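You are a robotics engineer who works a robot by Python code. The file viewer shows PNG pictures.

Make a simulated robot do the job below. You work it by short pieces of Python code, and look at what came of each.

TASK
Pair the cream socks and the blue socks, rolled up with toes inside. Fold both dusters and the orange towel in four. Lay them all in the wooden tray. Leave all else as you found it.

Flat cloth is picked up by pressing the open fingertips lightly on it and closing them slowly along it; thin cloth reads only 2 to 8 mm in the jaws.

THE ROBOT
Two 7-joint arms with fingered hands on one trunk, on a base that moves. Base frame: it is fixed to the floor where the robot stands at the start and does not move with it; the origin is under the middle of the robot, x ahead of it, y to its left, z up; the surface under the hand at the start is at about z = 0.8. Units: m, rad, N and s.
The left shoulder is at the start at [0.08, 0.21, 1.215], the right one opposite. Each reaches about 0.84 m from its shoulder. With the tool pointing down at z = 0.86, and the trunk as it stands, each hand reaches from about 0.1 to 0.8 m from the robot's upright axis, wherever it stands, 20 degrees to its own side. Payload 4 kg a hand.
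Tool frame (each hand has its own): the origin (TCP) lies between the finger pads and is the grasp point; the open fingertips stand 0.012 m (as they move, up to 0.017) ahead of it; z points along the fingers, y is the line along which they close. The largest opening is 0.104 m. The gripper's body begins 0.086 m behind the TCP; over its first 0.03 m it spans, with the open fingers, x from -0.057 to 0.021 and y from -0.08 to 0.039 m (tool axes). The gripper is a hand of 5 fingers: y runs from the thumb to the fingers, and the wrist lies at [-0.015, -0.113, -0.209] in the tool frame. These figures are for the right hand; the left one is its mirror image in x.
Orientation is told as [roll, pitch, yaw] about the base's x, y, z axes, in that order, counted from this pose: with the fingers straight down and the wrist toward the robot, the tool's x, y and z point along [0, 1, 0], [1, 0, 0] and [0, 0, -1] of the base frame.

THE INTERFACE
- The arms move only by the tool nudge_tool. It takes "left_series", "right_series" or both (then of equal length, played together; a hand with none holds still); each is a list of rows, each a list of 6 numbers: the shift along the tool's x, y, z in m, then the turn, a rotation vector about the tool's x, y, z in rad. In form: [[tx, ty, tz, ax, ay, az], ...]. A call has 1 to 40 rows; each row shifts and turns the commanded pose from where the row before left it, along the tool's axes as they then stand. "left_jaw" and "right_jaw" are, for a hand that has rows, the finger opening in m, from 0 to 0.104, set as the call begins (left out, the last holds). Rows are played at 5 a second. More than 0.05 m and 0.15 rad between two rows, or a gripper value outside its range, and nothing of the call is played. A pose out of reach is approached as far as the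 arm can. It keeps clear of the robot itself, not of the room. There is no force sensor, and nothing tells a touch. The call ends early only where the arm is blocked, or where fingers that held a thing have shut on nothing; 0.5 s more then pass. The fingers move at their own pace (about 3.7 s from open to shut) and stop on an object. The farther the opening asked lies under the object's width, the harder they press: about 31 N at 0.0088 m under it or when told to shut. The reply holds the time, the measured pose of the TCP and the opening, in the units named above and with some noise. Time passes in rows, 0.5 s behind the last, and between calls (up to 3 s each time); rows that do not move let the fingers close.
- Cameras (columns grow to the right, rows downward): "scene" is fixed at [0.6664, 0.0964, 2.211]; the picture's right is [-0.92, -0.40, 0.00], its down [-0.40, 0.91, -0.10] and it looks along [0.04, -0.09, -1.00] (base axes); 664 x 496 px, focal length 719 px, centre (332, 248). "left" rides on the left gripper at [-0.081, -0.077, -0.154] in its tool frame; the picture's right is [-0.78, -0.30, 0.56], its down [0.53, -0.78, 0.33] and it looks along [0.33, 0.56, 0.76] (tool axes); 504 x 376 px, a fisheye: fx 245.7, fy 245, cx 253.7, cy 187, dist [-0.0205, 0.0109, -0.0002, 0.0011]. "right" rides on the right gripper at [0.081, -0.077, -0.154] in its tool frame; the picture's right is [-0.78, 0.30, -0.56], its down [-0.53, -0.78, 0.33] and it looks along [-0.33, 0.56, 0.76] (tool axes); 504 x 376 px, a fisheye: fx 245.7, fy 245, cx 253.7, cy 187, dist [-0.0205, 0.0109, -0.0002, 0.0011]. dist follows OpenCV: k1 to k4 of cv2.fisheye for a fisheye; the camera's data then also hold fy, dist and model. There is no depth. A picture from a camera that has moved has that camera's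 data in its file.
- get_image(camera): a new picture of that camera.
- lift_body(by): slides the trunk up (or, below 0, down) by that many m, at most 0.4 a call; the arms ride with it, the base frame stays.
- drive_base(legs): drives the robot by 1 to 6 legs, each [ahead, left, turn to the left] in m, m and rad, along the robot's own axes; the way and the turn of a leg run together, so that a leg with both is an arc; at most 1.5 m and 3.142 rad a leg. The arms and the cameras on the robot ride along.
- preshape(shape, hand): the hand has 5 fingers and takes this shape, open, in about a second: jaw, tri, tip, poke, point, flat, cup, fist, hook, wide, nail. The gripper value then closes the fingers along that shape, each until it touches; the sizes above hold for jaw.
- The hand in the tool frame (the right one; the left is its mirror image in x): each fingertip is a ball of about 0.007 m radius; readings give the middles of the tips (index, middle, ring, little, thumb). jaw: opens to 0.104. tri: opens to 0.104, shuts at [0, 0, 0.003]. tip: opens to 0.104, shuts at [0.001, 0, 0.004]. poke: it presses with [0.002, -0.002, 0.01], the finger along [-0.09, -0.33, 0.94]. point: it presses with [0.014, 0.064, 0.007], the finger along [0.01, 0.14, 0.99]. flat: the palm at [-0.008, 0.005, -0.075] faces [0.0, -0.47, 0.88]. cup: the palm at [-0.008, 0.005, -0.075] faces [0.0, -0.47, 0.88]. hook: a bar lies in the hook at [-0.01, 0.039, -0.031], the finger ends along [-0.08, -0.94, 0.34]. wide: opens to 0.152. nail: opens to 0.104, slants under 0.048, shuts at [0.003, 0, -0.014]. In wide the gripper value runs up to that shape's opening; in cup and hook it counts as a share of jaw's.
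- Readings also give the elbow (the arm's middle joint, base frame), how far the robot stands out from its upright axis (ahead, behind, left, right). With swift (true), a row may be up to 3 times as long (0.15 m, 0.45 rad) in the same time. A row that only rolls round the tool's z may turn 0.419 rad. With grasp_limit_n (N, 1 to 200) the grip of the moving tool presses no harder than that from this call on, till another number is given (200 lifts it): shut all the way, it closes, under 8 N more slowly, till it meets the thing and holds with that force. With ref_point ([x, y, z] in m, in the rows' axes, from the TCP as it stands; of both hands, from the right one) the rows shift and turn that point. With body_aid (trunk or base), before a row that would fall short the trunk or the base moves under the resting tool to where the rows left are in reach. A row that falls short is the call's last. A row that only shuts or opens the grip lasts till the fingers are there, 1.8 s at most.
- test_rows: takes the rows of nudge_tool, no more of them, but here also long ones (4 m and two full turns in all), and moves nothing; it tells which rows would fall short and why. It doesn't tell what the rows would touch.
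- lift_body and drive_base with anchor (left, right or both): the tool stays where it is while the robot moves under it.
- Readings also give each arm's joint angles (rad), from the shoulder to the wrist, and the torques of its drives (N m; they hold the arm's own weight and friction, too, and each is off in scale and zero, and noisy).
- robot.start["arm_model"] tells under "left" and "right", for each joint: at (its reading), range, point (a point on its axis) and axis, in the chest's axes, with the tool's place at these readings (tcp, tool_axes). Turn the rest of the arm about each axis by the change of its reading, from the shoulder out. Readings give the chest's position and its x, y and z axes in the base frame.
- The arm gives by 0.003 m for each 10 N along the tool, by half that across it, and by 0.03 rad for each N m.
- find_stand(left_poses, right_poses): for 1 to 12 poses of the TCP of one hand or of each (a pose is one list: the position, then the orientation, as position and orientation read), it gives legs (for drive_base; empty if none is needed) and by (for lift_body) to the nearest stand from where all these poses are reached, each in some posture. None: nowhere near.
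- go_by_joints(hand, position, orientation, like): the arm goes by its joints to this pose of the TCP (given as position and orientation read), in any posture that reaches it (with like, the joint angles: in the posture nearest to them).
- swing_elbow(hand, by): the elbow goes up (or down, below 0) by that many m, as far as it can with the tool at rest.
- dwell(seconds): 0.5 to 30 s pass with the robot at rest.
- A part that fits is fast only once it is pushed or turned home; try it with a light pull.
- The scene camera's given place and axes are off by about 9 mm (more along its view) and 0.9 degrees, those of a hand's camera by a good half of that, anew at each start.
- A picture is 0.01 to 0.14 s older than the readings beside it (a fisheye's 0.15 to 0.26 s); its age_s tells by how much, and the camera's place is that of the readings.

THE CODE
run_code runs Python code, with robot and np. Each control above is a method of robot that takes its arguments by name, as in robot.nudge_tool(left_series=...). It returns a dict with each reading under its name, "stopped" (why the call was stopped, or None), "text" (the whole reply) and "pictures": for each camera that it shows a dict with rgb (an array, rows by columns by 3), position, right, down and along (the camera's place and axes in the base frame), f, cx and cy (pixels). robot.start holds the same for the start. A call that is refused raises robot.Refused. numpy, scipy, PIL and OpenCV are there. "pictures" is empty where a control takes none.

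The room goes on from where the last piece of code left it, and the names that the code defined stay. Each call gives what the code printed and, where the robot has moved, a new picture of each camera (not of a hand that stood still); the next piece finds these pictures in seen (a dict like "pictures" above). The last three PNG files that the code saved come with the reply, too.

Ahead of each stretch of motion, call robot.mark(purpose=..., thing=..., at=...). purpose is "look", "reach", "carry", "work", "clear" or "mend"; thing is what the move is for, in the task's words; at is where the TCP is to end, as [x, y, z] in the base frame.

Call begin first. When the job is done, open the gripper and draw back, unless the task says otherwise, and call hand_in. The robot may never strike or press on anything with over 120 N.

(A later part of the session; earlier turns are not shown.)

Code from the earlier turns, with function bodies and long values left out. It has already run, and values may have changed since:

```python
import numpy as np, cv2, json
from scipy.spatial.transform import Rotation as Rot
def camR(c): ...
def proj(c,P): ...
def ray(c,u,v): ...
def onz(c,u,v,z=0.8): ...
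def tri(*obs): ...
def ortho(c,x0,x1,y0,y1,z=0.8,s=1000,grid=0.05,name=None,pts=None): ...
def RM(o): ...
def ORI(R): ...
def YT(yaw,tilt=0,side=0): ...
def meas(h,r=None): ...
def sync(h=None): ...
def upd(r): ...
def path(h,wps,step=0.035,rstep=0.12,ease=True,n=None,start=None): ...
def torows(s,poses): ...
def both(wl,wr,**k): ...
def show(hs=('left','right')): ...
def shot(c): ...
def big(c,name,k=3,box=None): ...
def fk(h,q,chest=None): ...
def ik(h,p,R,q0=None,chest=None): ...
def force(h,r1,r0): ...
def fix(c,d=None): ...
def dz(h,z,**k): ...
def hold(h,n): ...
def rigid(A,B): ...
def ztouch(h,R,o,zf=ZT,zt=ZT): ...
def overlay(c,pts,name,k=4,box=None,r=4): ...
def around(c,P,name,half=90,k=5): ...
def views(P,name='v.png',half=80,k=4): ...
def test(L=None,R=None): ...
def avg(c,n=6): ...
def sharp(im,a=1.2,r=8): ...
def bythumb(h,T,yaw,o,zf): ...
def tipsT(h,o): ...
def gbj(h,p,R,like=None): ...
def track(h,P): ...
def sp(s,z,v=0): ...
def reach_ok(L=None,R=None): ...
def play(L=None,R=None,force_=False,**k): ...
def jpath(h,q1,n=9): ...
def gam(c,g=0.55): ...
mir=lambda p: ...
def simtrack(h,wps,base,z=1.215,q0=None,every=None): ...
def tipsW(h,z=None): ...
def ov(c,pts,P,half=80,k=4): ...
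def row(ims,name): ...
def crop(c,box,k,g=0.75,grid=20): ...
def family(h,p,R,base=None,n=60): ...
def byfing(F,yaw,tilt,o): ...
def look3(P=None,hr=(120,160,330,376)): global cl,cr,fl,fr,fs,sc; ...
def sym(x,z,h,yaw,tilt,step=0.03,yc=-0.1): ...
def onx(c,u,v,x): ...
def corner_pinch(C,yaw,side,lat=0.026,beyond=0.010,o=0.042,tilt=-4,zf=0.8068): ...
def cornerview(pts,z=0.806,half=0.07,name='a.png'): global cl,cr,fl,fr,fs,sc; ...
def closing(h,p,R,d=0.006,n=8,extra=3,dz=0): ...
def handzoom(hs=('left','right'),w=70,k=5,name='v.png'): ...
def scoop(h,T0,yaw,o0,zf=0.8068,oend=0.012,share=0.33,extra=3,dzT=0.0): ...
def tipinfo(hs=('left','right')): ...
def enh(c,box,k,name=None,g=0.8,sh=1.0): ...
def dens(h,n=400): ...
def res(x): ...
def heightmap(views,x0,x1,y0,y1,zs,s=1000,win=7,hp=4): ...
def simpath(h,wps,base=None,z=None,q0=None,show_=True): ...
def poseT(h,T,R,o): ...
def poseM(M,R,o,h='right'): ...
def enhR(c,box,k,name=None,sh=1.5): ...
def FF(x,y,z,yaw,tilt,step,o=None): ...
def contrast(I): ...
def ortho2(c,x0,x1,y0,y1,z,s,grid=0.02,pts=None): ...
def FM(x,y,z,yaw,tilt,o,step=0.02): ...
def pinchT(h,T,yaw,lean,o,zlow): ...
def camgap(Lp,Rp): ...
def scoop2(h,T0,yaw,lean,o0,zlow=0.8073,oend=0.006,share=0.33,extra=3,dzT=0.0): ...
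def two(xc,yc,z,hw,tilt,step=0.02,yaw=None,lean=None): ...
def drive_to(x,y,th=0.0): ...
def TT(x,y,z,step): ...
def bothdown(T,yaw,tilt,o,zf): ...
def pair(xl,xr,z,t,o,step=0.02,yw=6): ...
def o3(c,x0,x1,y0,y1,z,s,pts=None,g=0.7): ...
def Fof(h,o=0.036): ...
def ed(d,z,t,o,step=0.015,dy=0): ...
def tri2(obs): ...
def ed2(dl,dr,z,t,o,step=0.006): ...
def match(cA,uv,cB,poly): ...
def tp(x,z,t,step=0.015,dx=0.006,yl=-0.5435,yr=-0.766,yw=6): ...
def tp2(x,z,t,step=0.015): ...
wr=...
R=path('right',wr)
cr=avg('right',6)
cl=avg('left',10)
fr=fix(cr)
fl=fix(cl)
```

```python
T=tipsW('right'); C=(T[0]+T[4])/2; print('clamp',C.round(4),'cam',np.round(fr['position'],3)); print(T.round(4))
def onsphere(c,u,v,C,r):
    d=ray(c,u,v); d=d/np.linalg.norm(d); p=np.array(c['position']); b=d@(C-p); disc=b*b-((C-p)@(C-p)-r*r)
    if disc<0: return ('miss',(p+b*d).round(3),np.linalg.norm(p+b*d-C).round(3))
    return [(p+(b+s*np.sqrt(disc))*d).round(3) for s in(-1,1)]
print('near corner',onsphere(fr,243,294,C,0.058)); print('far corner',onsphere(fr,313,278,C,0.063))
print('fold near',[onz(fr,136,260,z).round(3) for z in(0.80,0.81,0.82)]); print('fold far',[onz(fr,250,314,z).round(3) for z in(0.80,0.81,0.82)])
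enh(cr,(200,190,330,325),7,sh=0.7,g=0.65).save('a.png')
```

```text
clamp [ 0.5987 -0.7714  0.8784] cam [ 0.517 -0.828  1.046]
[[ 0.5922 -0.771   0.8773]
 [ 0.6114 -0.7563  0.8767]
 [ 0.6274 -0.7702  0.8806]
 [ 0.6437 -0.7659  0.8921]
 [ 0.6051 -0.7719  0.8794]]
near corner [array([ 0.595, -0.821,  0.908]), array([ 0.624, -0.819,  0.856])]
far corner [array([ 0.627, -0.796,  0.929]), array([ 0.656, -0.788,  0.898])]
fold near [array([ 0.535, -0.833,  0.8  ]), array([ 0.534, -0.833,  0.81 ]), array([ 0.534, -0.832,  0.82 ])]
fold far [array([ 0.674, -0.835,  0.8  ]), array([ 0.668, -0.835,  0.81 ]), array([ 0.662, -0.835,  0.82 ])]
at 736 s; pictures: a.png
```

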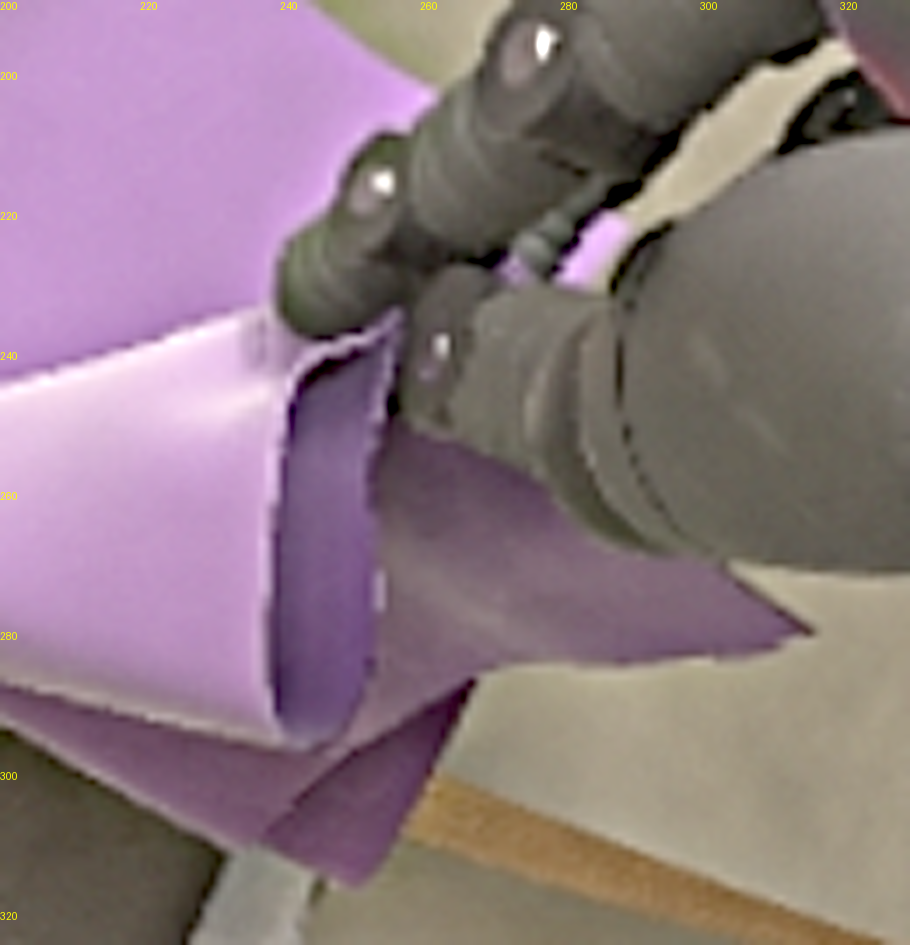

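```python
def RL(yaw,lean,tilt=0): return Rot.from_euler('x',lean,degrees=True).as_matrix()@YT(yaw,tilt)
cT=np.array([0.0016,0.0026,0.0027])
def byclamp(C,R,step=0.012): return (np.array(C)-R@cT,R,step)
wr=[byclamp([0.599,-0.752,0.858],RL(64,-15)),byclamp([0.599,-0.738,0.828],RL(45,-22),0.009)]
simpath('right',wr)
play(None,path('right',wr,rstep=0.1)); tipinfo(['right'])
cr=avg('right',6); cl=avg('left',10); fr=fix(cr); fl=fix(cl)
row([enh(cr,(130,130,340,340),3,sh=0.5),enh(cl,(370,10,504,170),4,sh=0.5)],'b.png')
row([ortho2(c,0.48,0.72,-0.88,-0.62,0.805,2000,pts=tipsW('right',0.803)) for c in (fl,fr)],'a.png')
```

```text
r [ 0.599 -0.754  0.861] [ 0.53  1.06 -1.6   1.61  0.97 -1.15 -0.05] 0.0 elbow [ 0.44 -1.08  1.08] wrist [ 0.56 -0.8   1.09]
r [ 0.598 -0.74   0.832] [ 0.36  0.98 -1.64  1.58  0.58 -1.3   0.45] 0.0 elbow [ 0.45 -1.04  1.06] wrist [ 0.53 -0.75  1.06]
right shelf clearance 0.223 joint margin 0.71 err 0.0
t 739.0 rows 11 wall 9
r p [ 0.599  -0.7394  0.8314] err mm [ 0.7  0.3 -0.2] rot err [-0.1  0.2  0.1] open 0.0 elbow [0.458, -1.038, 1.076] 
   q [0.37, 1.026, -1.681, 1.585, 0.614, -1.278, 0.483] tau [-0.03, 11.13, 4.47, 3.75, -0.52, 0.41, -0.09]
right open 0.0 tips [[0.0081, 0.0032, 0.0037], [-0.0109, 0.018, 0.0022], [-0.0271, 0.0039, 0.0003], [-0.0056, 0.001, 0.0017]] idx-thumb 0.014 mid-thumb 0.0178 z [0.825  0.8274 0.8372 0.852  0.831 ]
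at 739 s; pictures: scene, right, b.png, a.png
```

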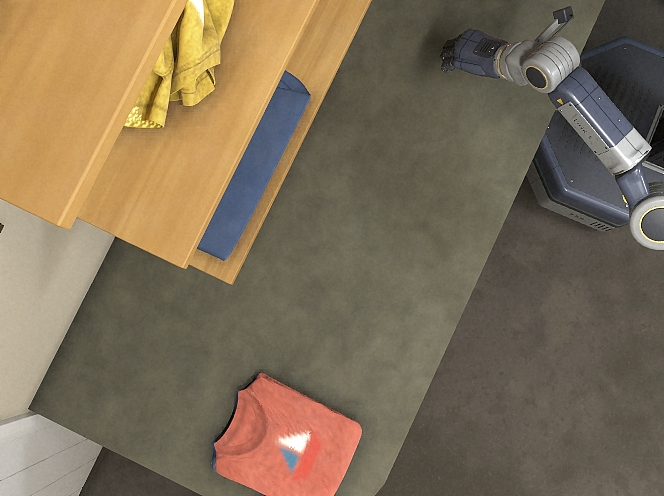

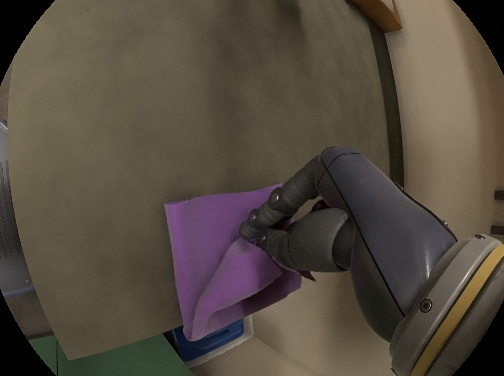

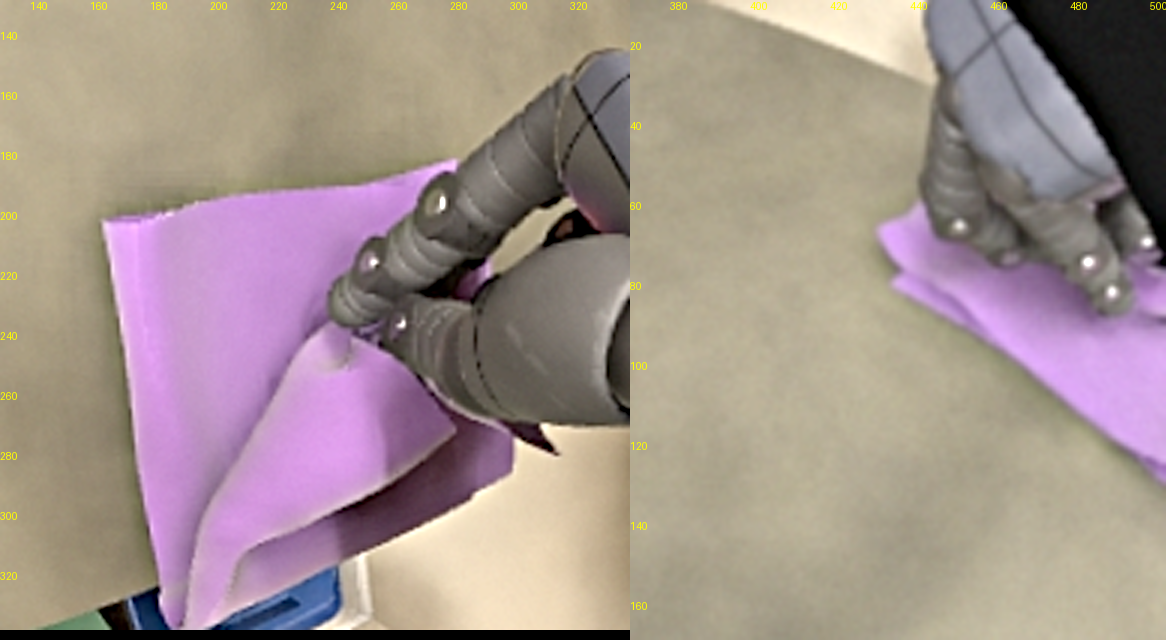

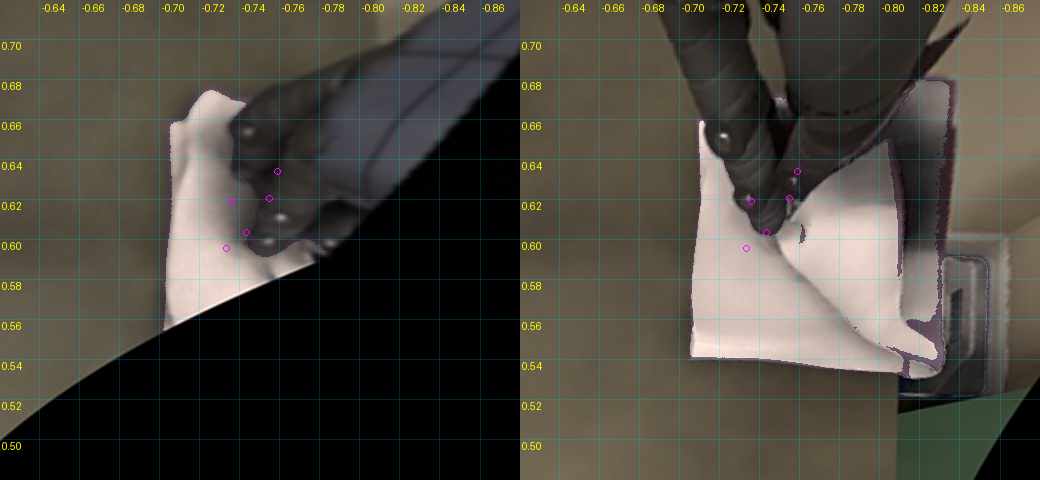

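```python
cr=avg('right',10); fr=fix(cr)
T=tipsW('right'); C=(T[0]+T[4])/2; print('clamp',C.round(4),'cam',np.round(fr['position'],3)); print(T.round(4))
for r_ in (0.055,0.06,0.065): print('near corner',r_,onsphere(fr,279,271,C,r_))
print('far corner',onsphere(fr,313,278,C,0.063))
print('kink',[onz(fr,208,312,z).round(3) for z in(0.81,0.82,0.83)]); print('fold near',[onz(fr,187,340,z).round(3) for z in(0.80,0.81,0.82)])
enh(cr,(170,200,330,350),7,sh=0.7,g=0.65).save('a.png')
cl=avg('left',16); enh(cl,(420,30,504,140),9,sh=0.7,g=0.75).save('b.png')
```

```text
clamp [ 0.5996 -0.7382  0.828 ] cam [ 0.487 -0.678  0.974]
[[ 0.5955 -0.7334  0.825 ]
 [ 0.6194 -0.7355  0.8274]
 [ 0.621  -0.7547  0.8372]
 [ 0.6345 -0.7588  0.852 ]
 [ 0.6037 -0.743   0.831 ]]
near corner 0.055 [array([ 0.577, -0.747,  0.877]), array([ 0.627, -0.786,  0.825])]
near corner 0.06 [array([ 0.573, -0.744,  0.882]), array([ 0.631, -0.789,  0.82 ])]
near corner 0.065 [array([ 0.57 , -0.742,  0.886]), array([ 0.635, -0.791,  0.816])]
far corner [array([ 0.597, -0.758,  0.888]), array([ 0.629, -0.782,  0.863])]
kink [array([ 0.556, -0.803,  0.81 ]), array([ 0.552, -0.795,  0.82 ]), array([ 0.548, -0.788,  0.83 ])]
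fold near [array([ 0.533, -0.831,  0.8  ]), array([ 0.53 , -0.822,  0.81 ]), array([ 0.528, -0.813,  0.82 ])]
at 739 s; pictures: a.png, b.png
```

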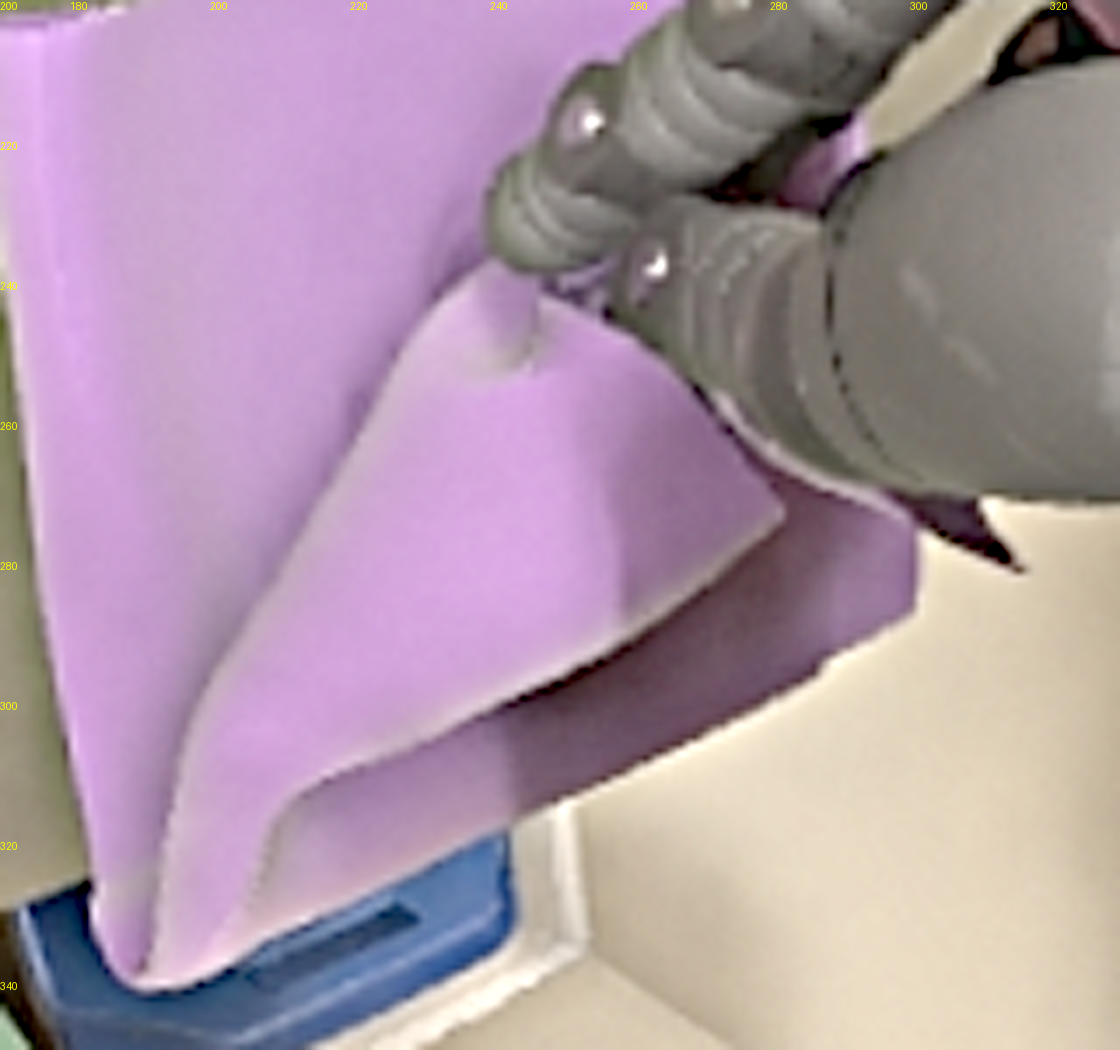

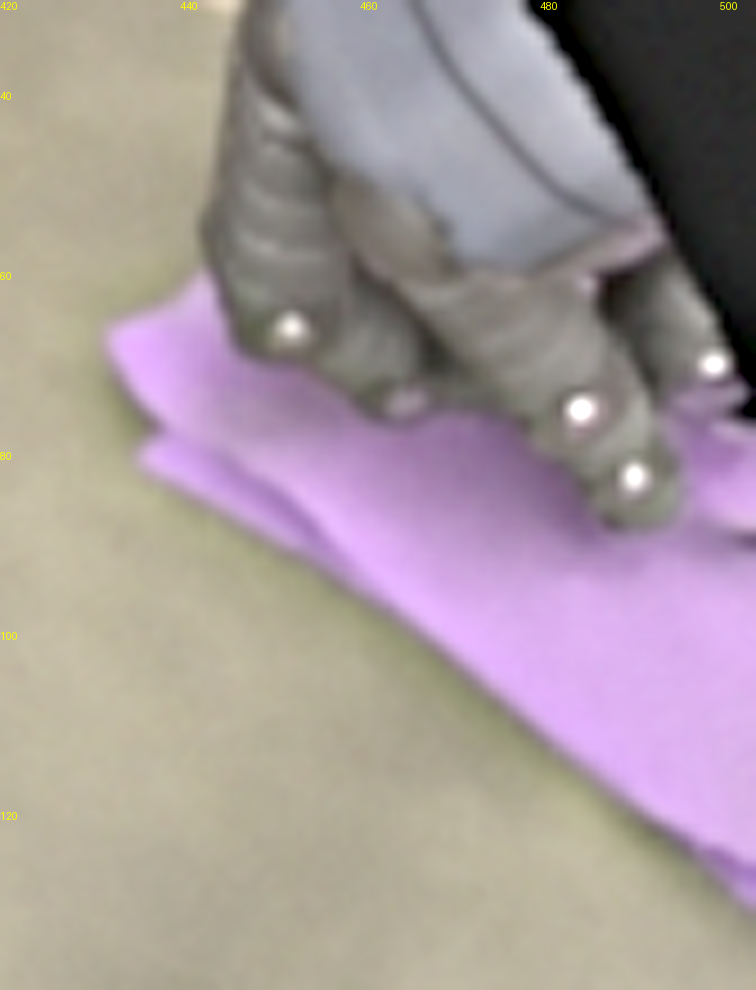

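```python
robot.mark(purpose='work',thing='purple duster',at=[0.60,-0.738,0.828])
play(None,path('right',[byclamp([0.600,-0.737,0.826],YT(88,-20))],rstep=0.12),quiet=True)
robot.mark(purpose='clear',thing='purple duster',at=[0.61,-0.74,0.87])
def TH(x,y,z,yaw,tilt,o,step=0.01,side=0): return (*poseT('right',[x,y,z],YT(yaw,tilt,side),o),step)
rows=[TH(0.603,-0.745,0.828,88,-18,0.0056),TH(0.603,-0.747,0.827,88,-15,0.0112),TH(0.604,-0.747,0.826,88,-12,0.0168),TH(0.606,-0.745,0.825,88,-9,0.0224),TH(0.610,-0.741,0.824,88,-7,0.028),TH(0.616,-0.734,0.824,88,-5,0.0336),TH(0.623,-0.726,0.825,88,-4,0.036),TH(0.630,-0.718,0.828,88,-3,0.036),TH(0.635,-0.713,0.836,88,-2,0.036)]
R=[w[:2] for w in rows]; R+=path('right',[TH(0.636,-0.716,0.858,88,0,0.036,0.014),TH(0.635,-0.79,0.875,88,0,0.036,0.022)],start=R[-1],ease=False)
play(None,R,rj=0.036); tipinfo(['right'])
cr=avg('right',8); cl=avg('left',12); fr=fix(cr); fl=fix(cl)
row([enh(cr,(120,110,330,320),3,sh=0.7,g=0.7),enh(cl,(390,10,504,150),4,sh=0.5)],'b.png')
row([ortho2(c,0.50,0.72,-0.88,-0.66,0.808,2400,pts=tipsW('right',0.808)) for c in (fl,fr)],'a.png')
```

```text
t 744.8 rows 15 wall 8
r p [ 0.6362 -0.7644  0.8776] err mm [ 0.3  0.6 -0.4] rot err [-0.2  0.   0.2] open 0.036 elbow [0.43, -1.089, 1.08] 
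   q [0.595, 1.056, -1.44, 1.332, 1.543, -1.143, -0.934] tau [-0.76, 11.86, 4.37, 3.29, 0.57, 0.47, 0.06]
right open 0.036 tips [[0.007, 0.0251, 0.0047], [-0.0119, 0.0258, 0.0036], [-0.0282, 0.0265, 0.0003], [0.0005, -0.0263, 0.0029]] idx-thumb 0.0518 mid-thumb 0.0536 z [0.8728 0.8739 0.8772 0.8892 0.8748]
at 745 s; pictures: scene, right, b.png, a.png
```

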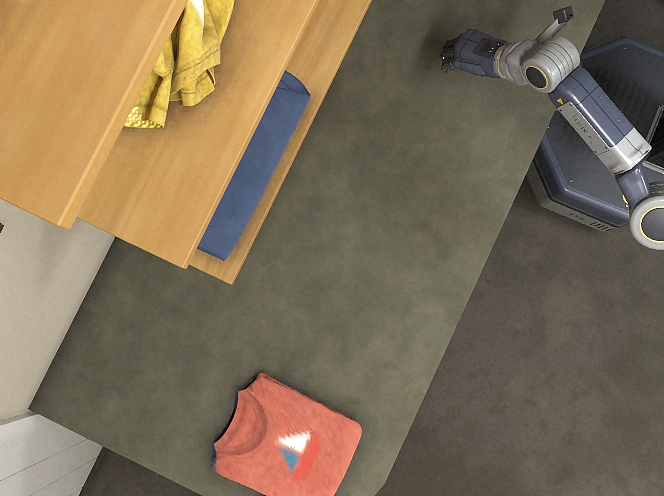

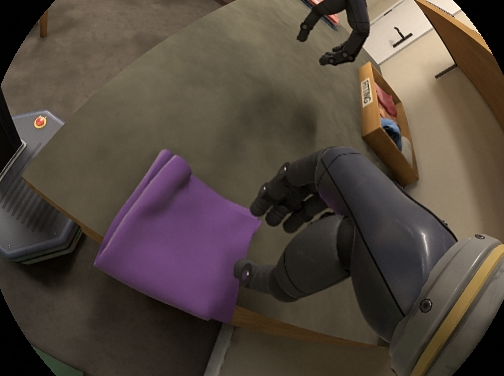

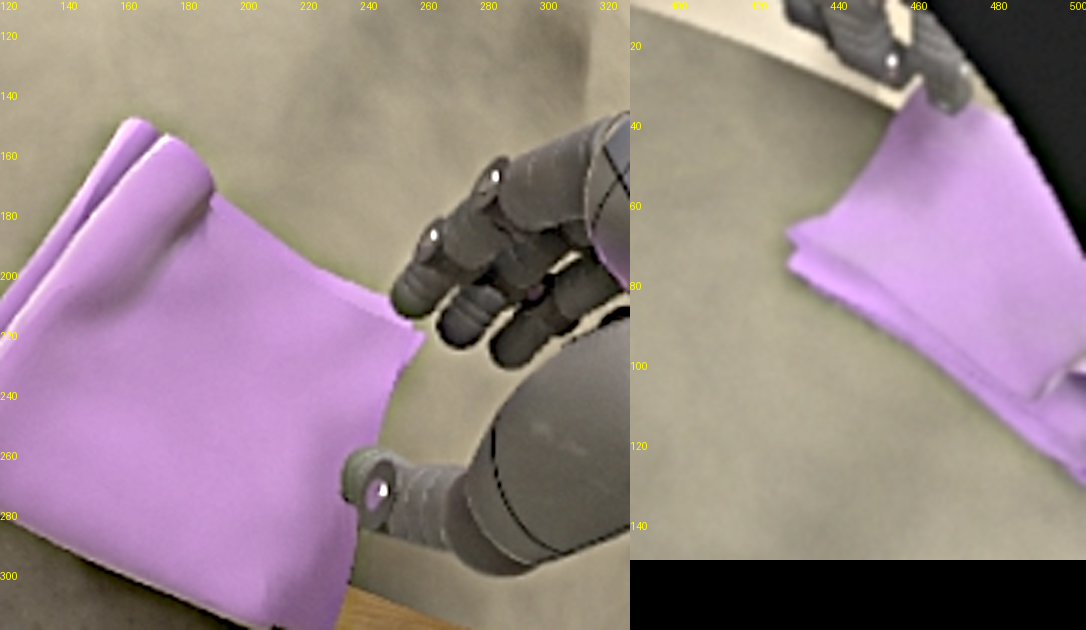

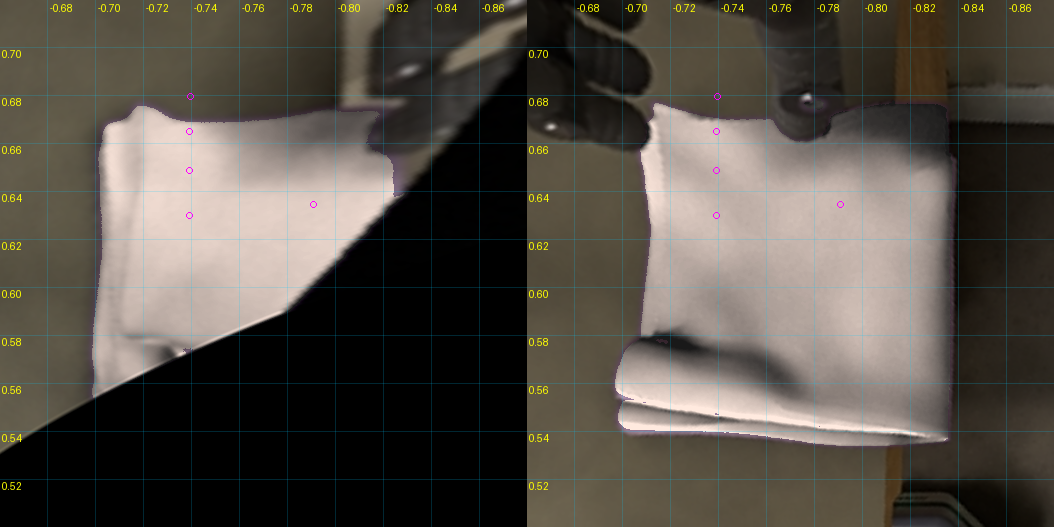

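```python
enh(cr,(85,135,275,335),5,sh=0.8,g=0.7).save('a.png')
print([onz(fr,95,266,z).round(3) for z in(0.795,0.80,0.81)],[onz(fr,160,300,z).round(3) for z in(0.795,0.80,0.81)],[onz(fr,230,324,z).round(3) for z in(0.795,0.80,0.81)])
print('edge',onz(fr,80,226,0.8005).round(4),onz(fr,260,313,0.8005).round(4))
```

```text
[array([ 0.537, -0.836,  0.795]), array([ 0.537, -0.836,  0.8  ]), array([ 0.538, -0.836,  0.81 ])] [array([ 0.606, -0.837,  0.795]), array([ 0.605, -0.837,  0.8  ]), array([ 0.602, -0.837,  0.81 ])] [array([ 0.685, -0.834,  0.795]), array([ 0.682, -0.835,  0.8  ]), array([ 0.676, -0.835,  0.81 ])]
edge [ 0.5083 -0.8116  0.8005] [ 0.7139 -0.8122  0.8005]
at 745 s; pictures: a.png
```

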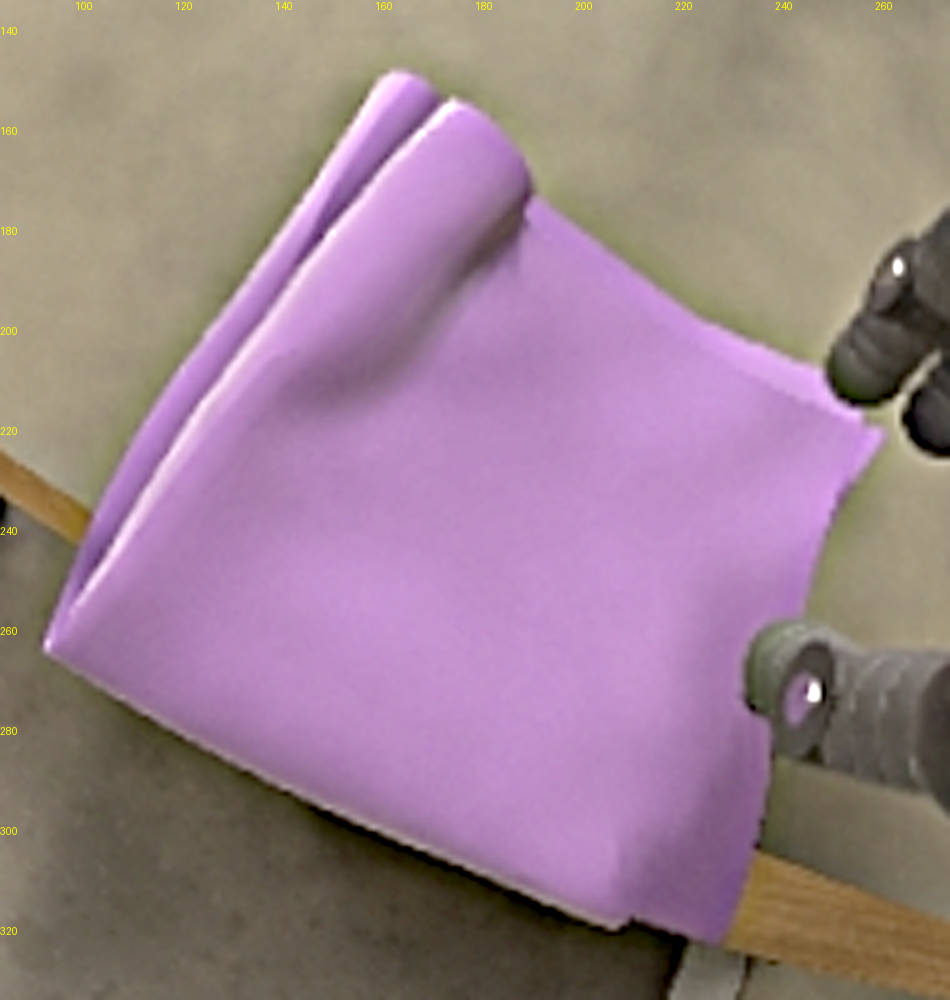

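```python
robot.mark(purpose='reach',thing='purple duster',at=[0.60,-0.83,0.80])
xs=0.601; o=0.046
wr=[FM(0.612,-0.795,0.858,86,22,o,0.018),FM(xs,-0.807,0.832,86,37,o,0.012),FM(xs,-0.806,0.8125,86,39,o,0.007)]
R=path('right',wr,rstep=0.1)
T=np.array([p+R_@np.array([0,-(o/2+0.007),0.003]) for p,R_ in R]); print(T[:,1:].round(3).tolist())
simpath('right',wr,show_=False)
play(None,R,rj=o); tipinfo(['right'])
cr=avg('right',6); fr=fix(cr); enh(cr,(150,150,340,320),6,sh=0.5).save('b.png')
```

```text
[[-0.802, 0.872], [-0.817, 0.866], [-0.833, 0.857], [-0.845, 0.847], [-0.851, 0.836], [-0.854, 0.823], [-0.856, 0.81], [-0.856, 0.797], [-0.855, 0.789], [-0.855, 0.782], [-0.854, 0.777], [-0.853, 0.776]]
right shelf clearance 0.194 joint margin 0.62 err 0.0
t 748.4 rows 12 wall 6
r p [ 0.5993 -0.8302  0.7961] err mm [ 0.1  1.6 -0.6] rot err [-0.2 -0.2 -0.1] open 0.0443 elbow [0.311, -1.075, 0.981] 
   q [0.932, 0.616, -1.281, 0.927, 2.014, -1.377, -1.909] tau [0.01, 9.3, 2.26, 5.51, 1.15, -0.49, -0.01]
right open 0.0443 tips [[0.0061, 0.0305, 0.0035], [-0.0108, 0.0302, 0.0036], [-0.0277, 0.0318, 0.0012], [0.0, -0.0314, 0.0038]] idx-thumb 0.0622 mid-thumb 0.0625 z [0.8125 0.8123 0.8152 0.825  0.7735]
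at 748 s; pictures: scene, right, b.png
```

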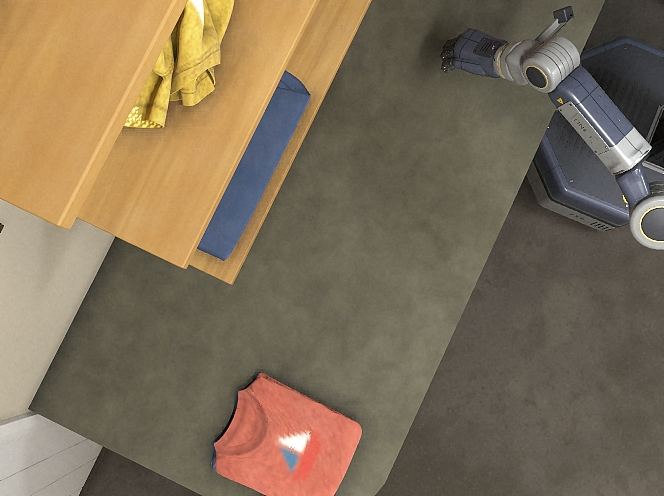

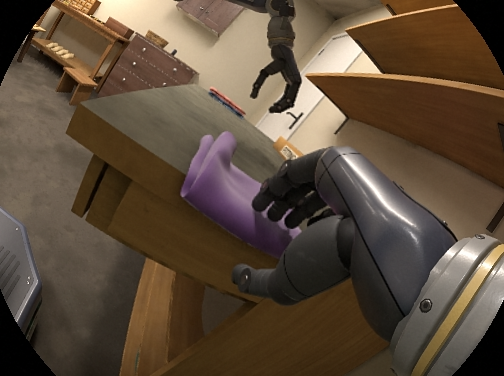

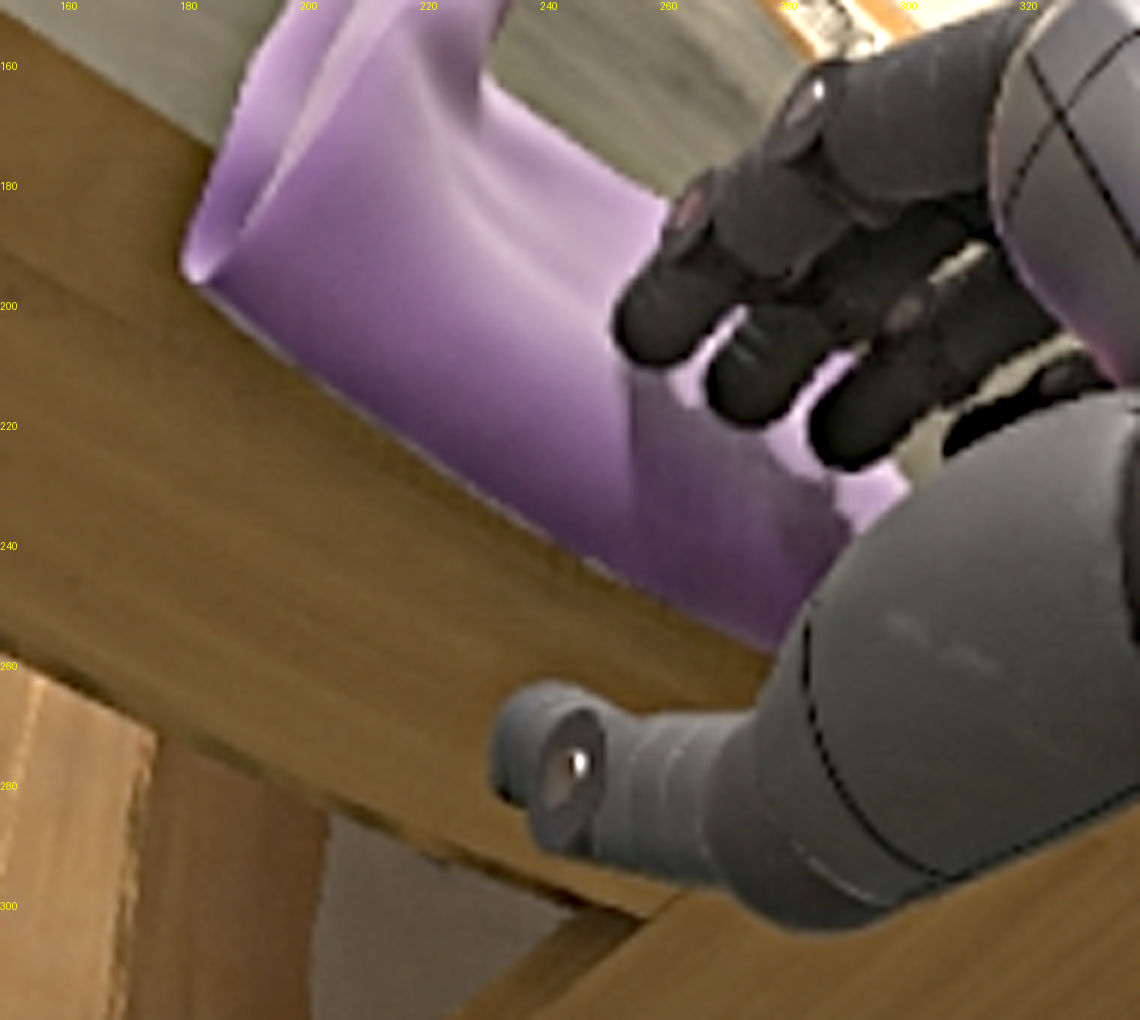

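```python
def ony(c,u,v,y):
    d=ray(c,u,v); p=np.array(c['position']); return p+d*(y-p[1])/d[1]
print('cam',np.round(fr['position'],3))
for uv in ((181,195),(215,222),(245,243),(262,251),(275,257)):
    print(uv,[ony(fr,*uv,y).round(4) for y in(-0.830,-0.836)])
print(tipsW('right').round(4))
```

```text
cam [ 0.506 -0.982  0.868]
(181, 195) [array([ 0.5341, -0.83  ,  0.7936]), array([ 0.533 , -0.836 ,  0.7966])]
(215, 222) [array([ 0.5664, -0.83  ,  0.7886]), array([ 0.564 , -0.836 ,  0.7918])]
(245, 243) [array([ 0.5976, -0.83  ,  0.785 ]), array([ 0.5939, -0.836 ,  0.7883])]
(262, 251) [array([ 0.615 , -0.83  ,  0.7856]), array([ 0.6106, -0.836 ,  0.7889])]
(275, 257) [array([ 0.6294, -0.83  ,  0.7861]), array([ 0.6245, -0.836 ,  0.7894])]
[[ 0.595  -0.8039  0.8125]
 [ 0.6118 -0.8052  0.8123]
 [ 0.6287 -0.8067  0.8152]
 [ 0.6433 -0.8161  0.825 ]
 [ 0.5978 -0.8522  0.7735]]
at 748 s; pictures: none, as the robot has not moved
```

```python
xt=0.5985; o=0.05
wr=[TH(xt,-0.848,0.769,86,46,0.048,0.006),TH(xt,-0.835,0.769,86,50,o,0.006),TH(xt,-0.8245,0.772,86,50,o,0.005)]
simpath('right',wr)
play(None,path('right',wr,rstep=0.06),rj=o); tipinfo(['right']); print(tipsW('right').round(4))
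cr=avg('right',6); fr=fix(cr); enh(cr,(150,150,340,320),6,sh=0.5).save('b.png')
```

```text
r [ 0.6   -0.829  0.793] [ 0.82  0.62 -1.21  0.74  2.14 -1.48 -2.04] 0.0 elbow [ 0.32 -1.06  0.98] wrist [ 0.6  -1.06  0.86]
r [ 0.6   -0.817  0.795] [ 0.76  0.6  -1.17  0.68  2.19 -1.51 -2.09] 0.0 elbow [ 0.33 -1.06  0.98] wrist [ 0.6  -1.05  0.84]
r [ 0.6   -0.806  0.798] [ 0.76  0.59 -1.18  0.72  2.19 -1.48 -2.07] 0.0 elbow [ 0.33 -1.05  0.98] wrist [ 0.6  -1.04  0.85]
right shelf clearance 0.344 joint margin 0.5 err 0.0
t 750.7 rows 9 wall 4
r p [ 0.6001 -0.8052  0.7976] err mm [ 0.3  1.1 -0.8] rot err [-0.1  0.2 -0.1] open 0.049 elbow [0.3251, -1.052, 0.974] 
   q [0.782, 0.579, -1.161, 0.737, 2.168, -1.478, -2.061] tau [-0.03, 8.81, 1.83, 5.58, 1.12, -0.64, 0.01]
right open 0.049 tips [[0.0066, 0.0319, 0.004], [-0.0114, 0.0324, 0.0042], [-0.0281, 0.0316, -0.0005], [-0.0007, -0.0327, 0.0034]] idx-thumb 0.065 mid-thumb 0.066 z [0.8194 0.8196 0.822  0.8319 0.7704]
[[ 0.5953 -0.7812  0.8194]
 [ 0.6132 -0.782   0.8196]
 [ 0.6296 -0.7873  0.822 ]
 [ 0.6439 -0.7951  0.8319]
 [ 0.5994 -0.8237  0.7704]]
at 751 s; pictures: scene, right, b.png
```

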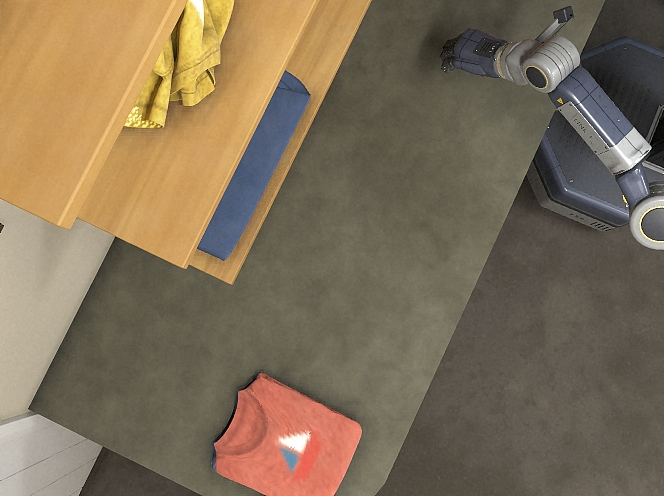

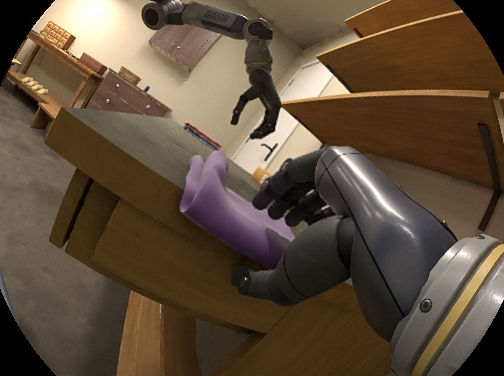

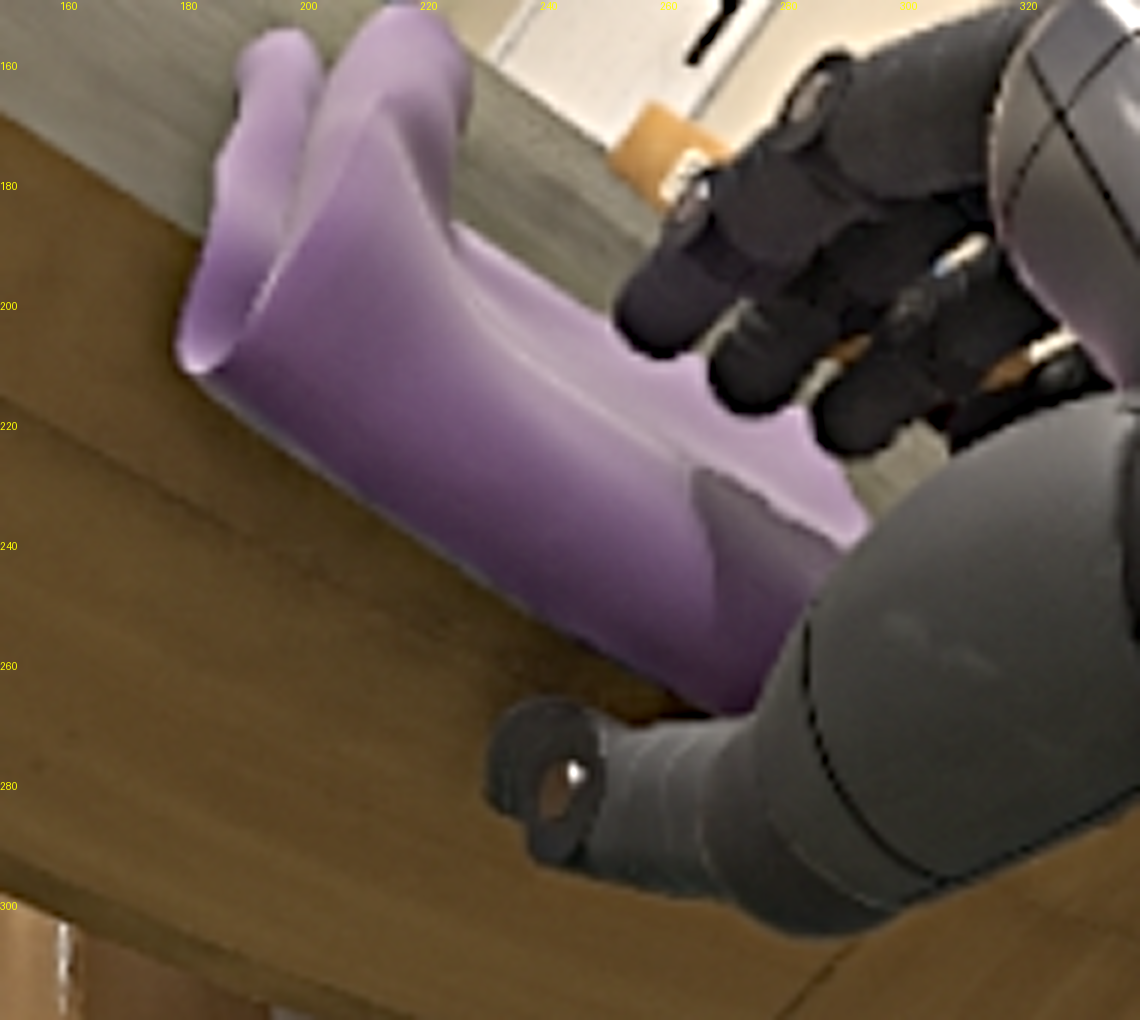

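```python
print('cam',np.round(fr['position'],3))
for uv in ((181,211),(225,243),(242,254),(255,261),(268,268)):
    print(uv,[ony(fr,*uv,y).round(4) for y in(-0.820,-0.830,-0.836)])
for uv in ((240,211),(262,224)):
    print('top',uv,[ony(fr,*uv,y).round(4) for y in(-0.80,-0.812,-0.82)])
```

```text
cam [ 0.506 -0.968  0.839]
(181, 211) [array([ 0.538 , -0.82  ,  0.7897]), array([ 0.5358, -0.83  ,  0.7931]), array([ 0.5345, -0.836 ,  0.795 ])]
(225, 243) [array([ 0.5763, -0.82  ,  0.785 ]), array([ 0.5715, -0.83  ,  0.7886]), array([ 0.5687, -0.836 ,  0.7908])]
(242, 254) [array([ 0.5926, -0.82  ,  0.7834]), array([ 0.5867, -0.83  ,  0.7872]), array([ 0.5832, -0.836 ,  0.7894])]
(255, 261) [array([ 0.6053, -0.82  ,  0.783 ]), array([ 0.5986, -0.83  ,  0.7868]), array([ 0.5945, -0.836 ,  0.789 ])]
(268, 268) [array([ 0.6191, -0.82  ,  0.7824]), array([ 0.6114, -0.83  ,  0.7862]), array([ 0.6068, -0.836 ,  0.7885])]
top (240, 211) [array([ 0.5801, -0.8   ,  0.8062]), array([ 0.5748, -0.812 ,  0.8086]), array([ 0.5713, -0.82  ,  0.8101])]
top (262, 224) [array([ 0.6023, -0.8   ,  0.8064]), array([ 0.5954, -0.812 ,  0.8087]), array([ 0.5908, -0.82  ,  0.8103])]
at 751 s; pictures: none, as the robot has not moved
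```

```python
rows=[]
for i in range(1,10):
    o_=max(0.05-0.0056*i,0.002); f=i/9; t=50-6*f; zf=0.8215-0.004*f
    rows.append(TH(xt,-0.8235,zf-(o_+0.014)*np.sin(np.radians(t)),86,t,o_)[:2])
rows+= [rows[-1]]*3
play(None,rows,rj=0.0,grasp_limit_n=10); tipinfo(['right']); print(tipsW('right').round(4))
cr=avg('right',6); fr=fix(cr); enh(cr,(150,130,340,320),5,sh=0.5).save('b.png')
cl=avg('left',10); fl=fix(cl); ortho2(fl,0.50,0.72,-0.88,-0.66,0.808,2400).save('a.png')
```

```text
t 753.3 rows 12 wall 9
r p [ 0.5991 -0.8191  0.8141] err mm [ 0.3  0.7 -0. ] rot err [ 0.1 -0.1  0.1] open 0.0 elbow [0.312, -1.07, 0.979] 
   q [0.911, 0.6, -1.244, 0.916, 2.073, -1.417, -1.923] tau [-0.55, 8.76, 2.08, 4.64, 0.81, -0.41, -0.02]
right open 0.0 tips [[0.006, 0.0046, 0.0044], [-0.0122, 0.0027, 0.0061], [-0.0284, -0.0002, 0.0], [0.0007, -0.0095, 0.0039]] idx-thumb 0.0151 mid-thumb 0.0179 z [0.8141 0.8116 0.814  0.8244 0.8047]
[[ 0.5935 -0.8123  0.8141]
 [ 0.6117 -0.8138  0.8116]
 [ 0.6274 -0.8212  0.814 ]
 [ 0.6409 -0.8292  0.8244]
 [ 0.5981 -0.8231  0.8047]]
at 753 s; pictures: scene, right, b.png, a.png
```

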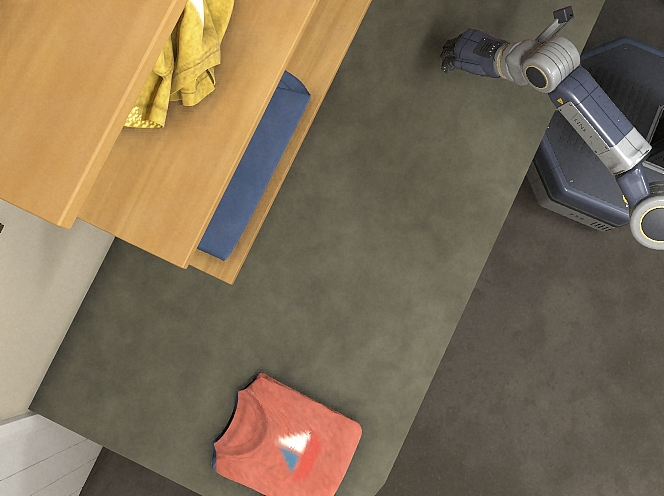

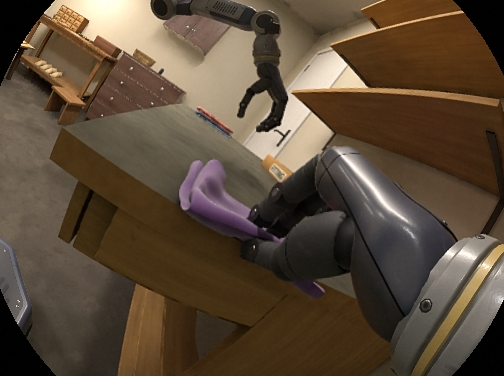

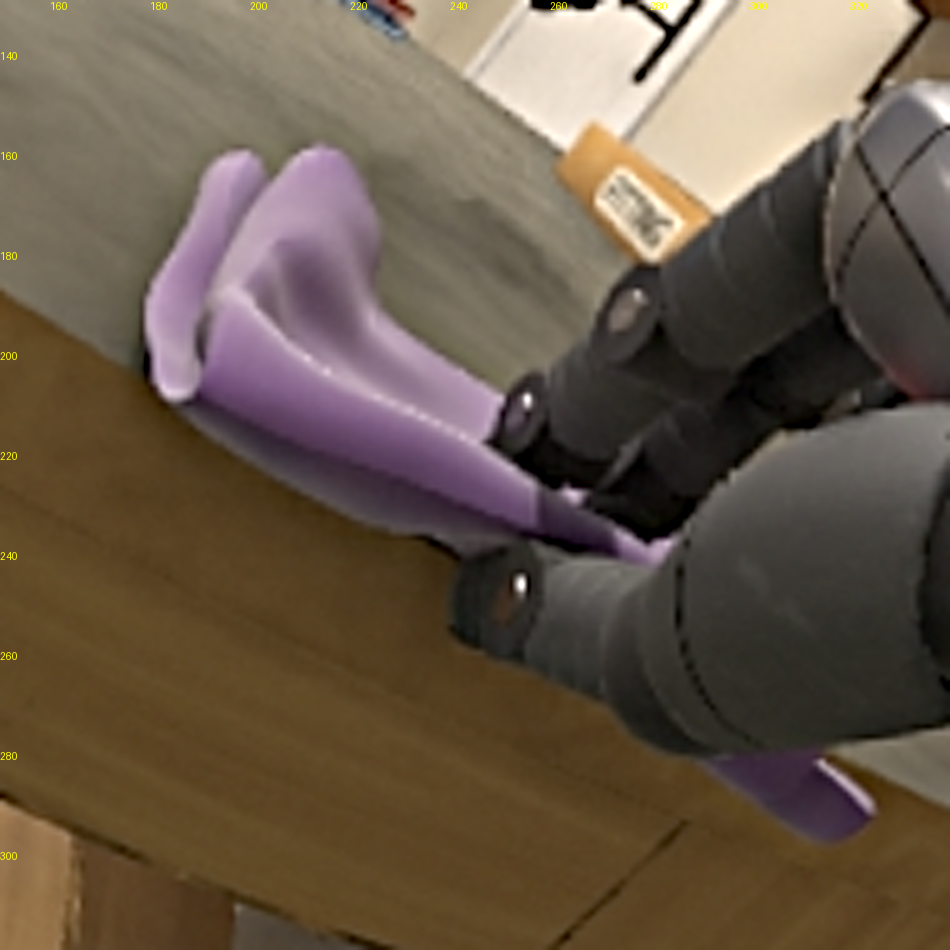

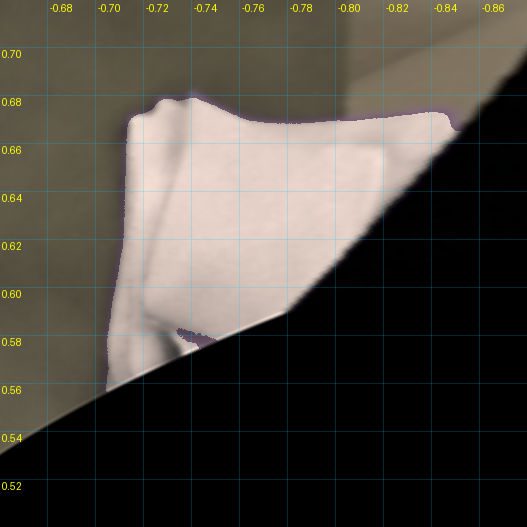

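```python
robot.mark(purpose='carry',thing='purple duster',at=[1.035,-0.135,0.865])
wr=[([0.599,-0.812,0.838],YT(86,42),0.008),([0.60,-0.79,0.885],YT(86,32),0.014),([0.605,-0.765,0.935],YT(84,20),0.016)]
wl=[([0.56,-0.48,0.975],YT(-10,8),0.02)]
simpath('right',wr,show_=False)
L,R=both(wl,wr); print(len(L),min(camgap(a_,b_) for a_,b_ in zip(L,R)))
play(L,R); tipinfo(['right'])
cr=avg('right',6); fr=fix(cr); cl=avg('left',12); fl=fix(cl)
row([enh(cr,(130,130,340,340),3,sh=0.5),enh(cl,(370,10,504,190),4,sh=0.5)],'b.png')
```

```text
right shelf clearance 0.223 joint margin 0.6 err 0.0
13 0.31573056656695
t 756.5 rows 13 wall 13
l p [ 0.5604 -0.4803  0.9751] err mm [ 0.4 -0.3  0.1] rot err [-0.2  0.   0.1] open 0.0364 elbow [0.204, -0.27, 1.048] 
   q [1.534, 0.918, -1.599, 2.248, 0.702, -1.22, 0.429] tau [-0.02, 6.05, 3.36, 3.13, -0.24, 0.72, -0.06]
r p [ 0.6045 -0.7634  0.9345] err mm [-0.5  1.6 -0.5] rot err [ 0.2 -0.2  0.1] open 0.0 elbow [0.359, -1.117, 1.038] 
   q [0.874, 0.888, -1.379, 1.559, 1.696, -1.103, -1.04] tau [-0.91, 10.09, 4.42, 3.78, 0.95, 0.52, 0.04]
right open 0.0 tips [[0.006, 0.0046, 0.0044], [-0.0111, 0.0031, 0.0055], [-0.0284, -0.0002, 0.0], [0.0007, -0.0095, 0.0039]] idx-thumb 0.0151 mid-thumb 0.0173 z [0.9319 0.9304 0.9345 0.9469 0.9276]
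at 757 s; pictures: scene, right, left, b.png
```

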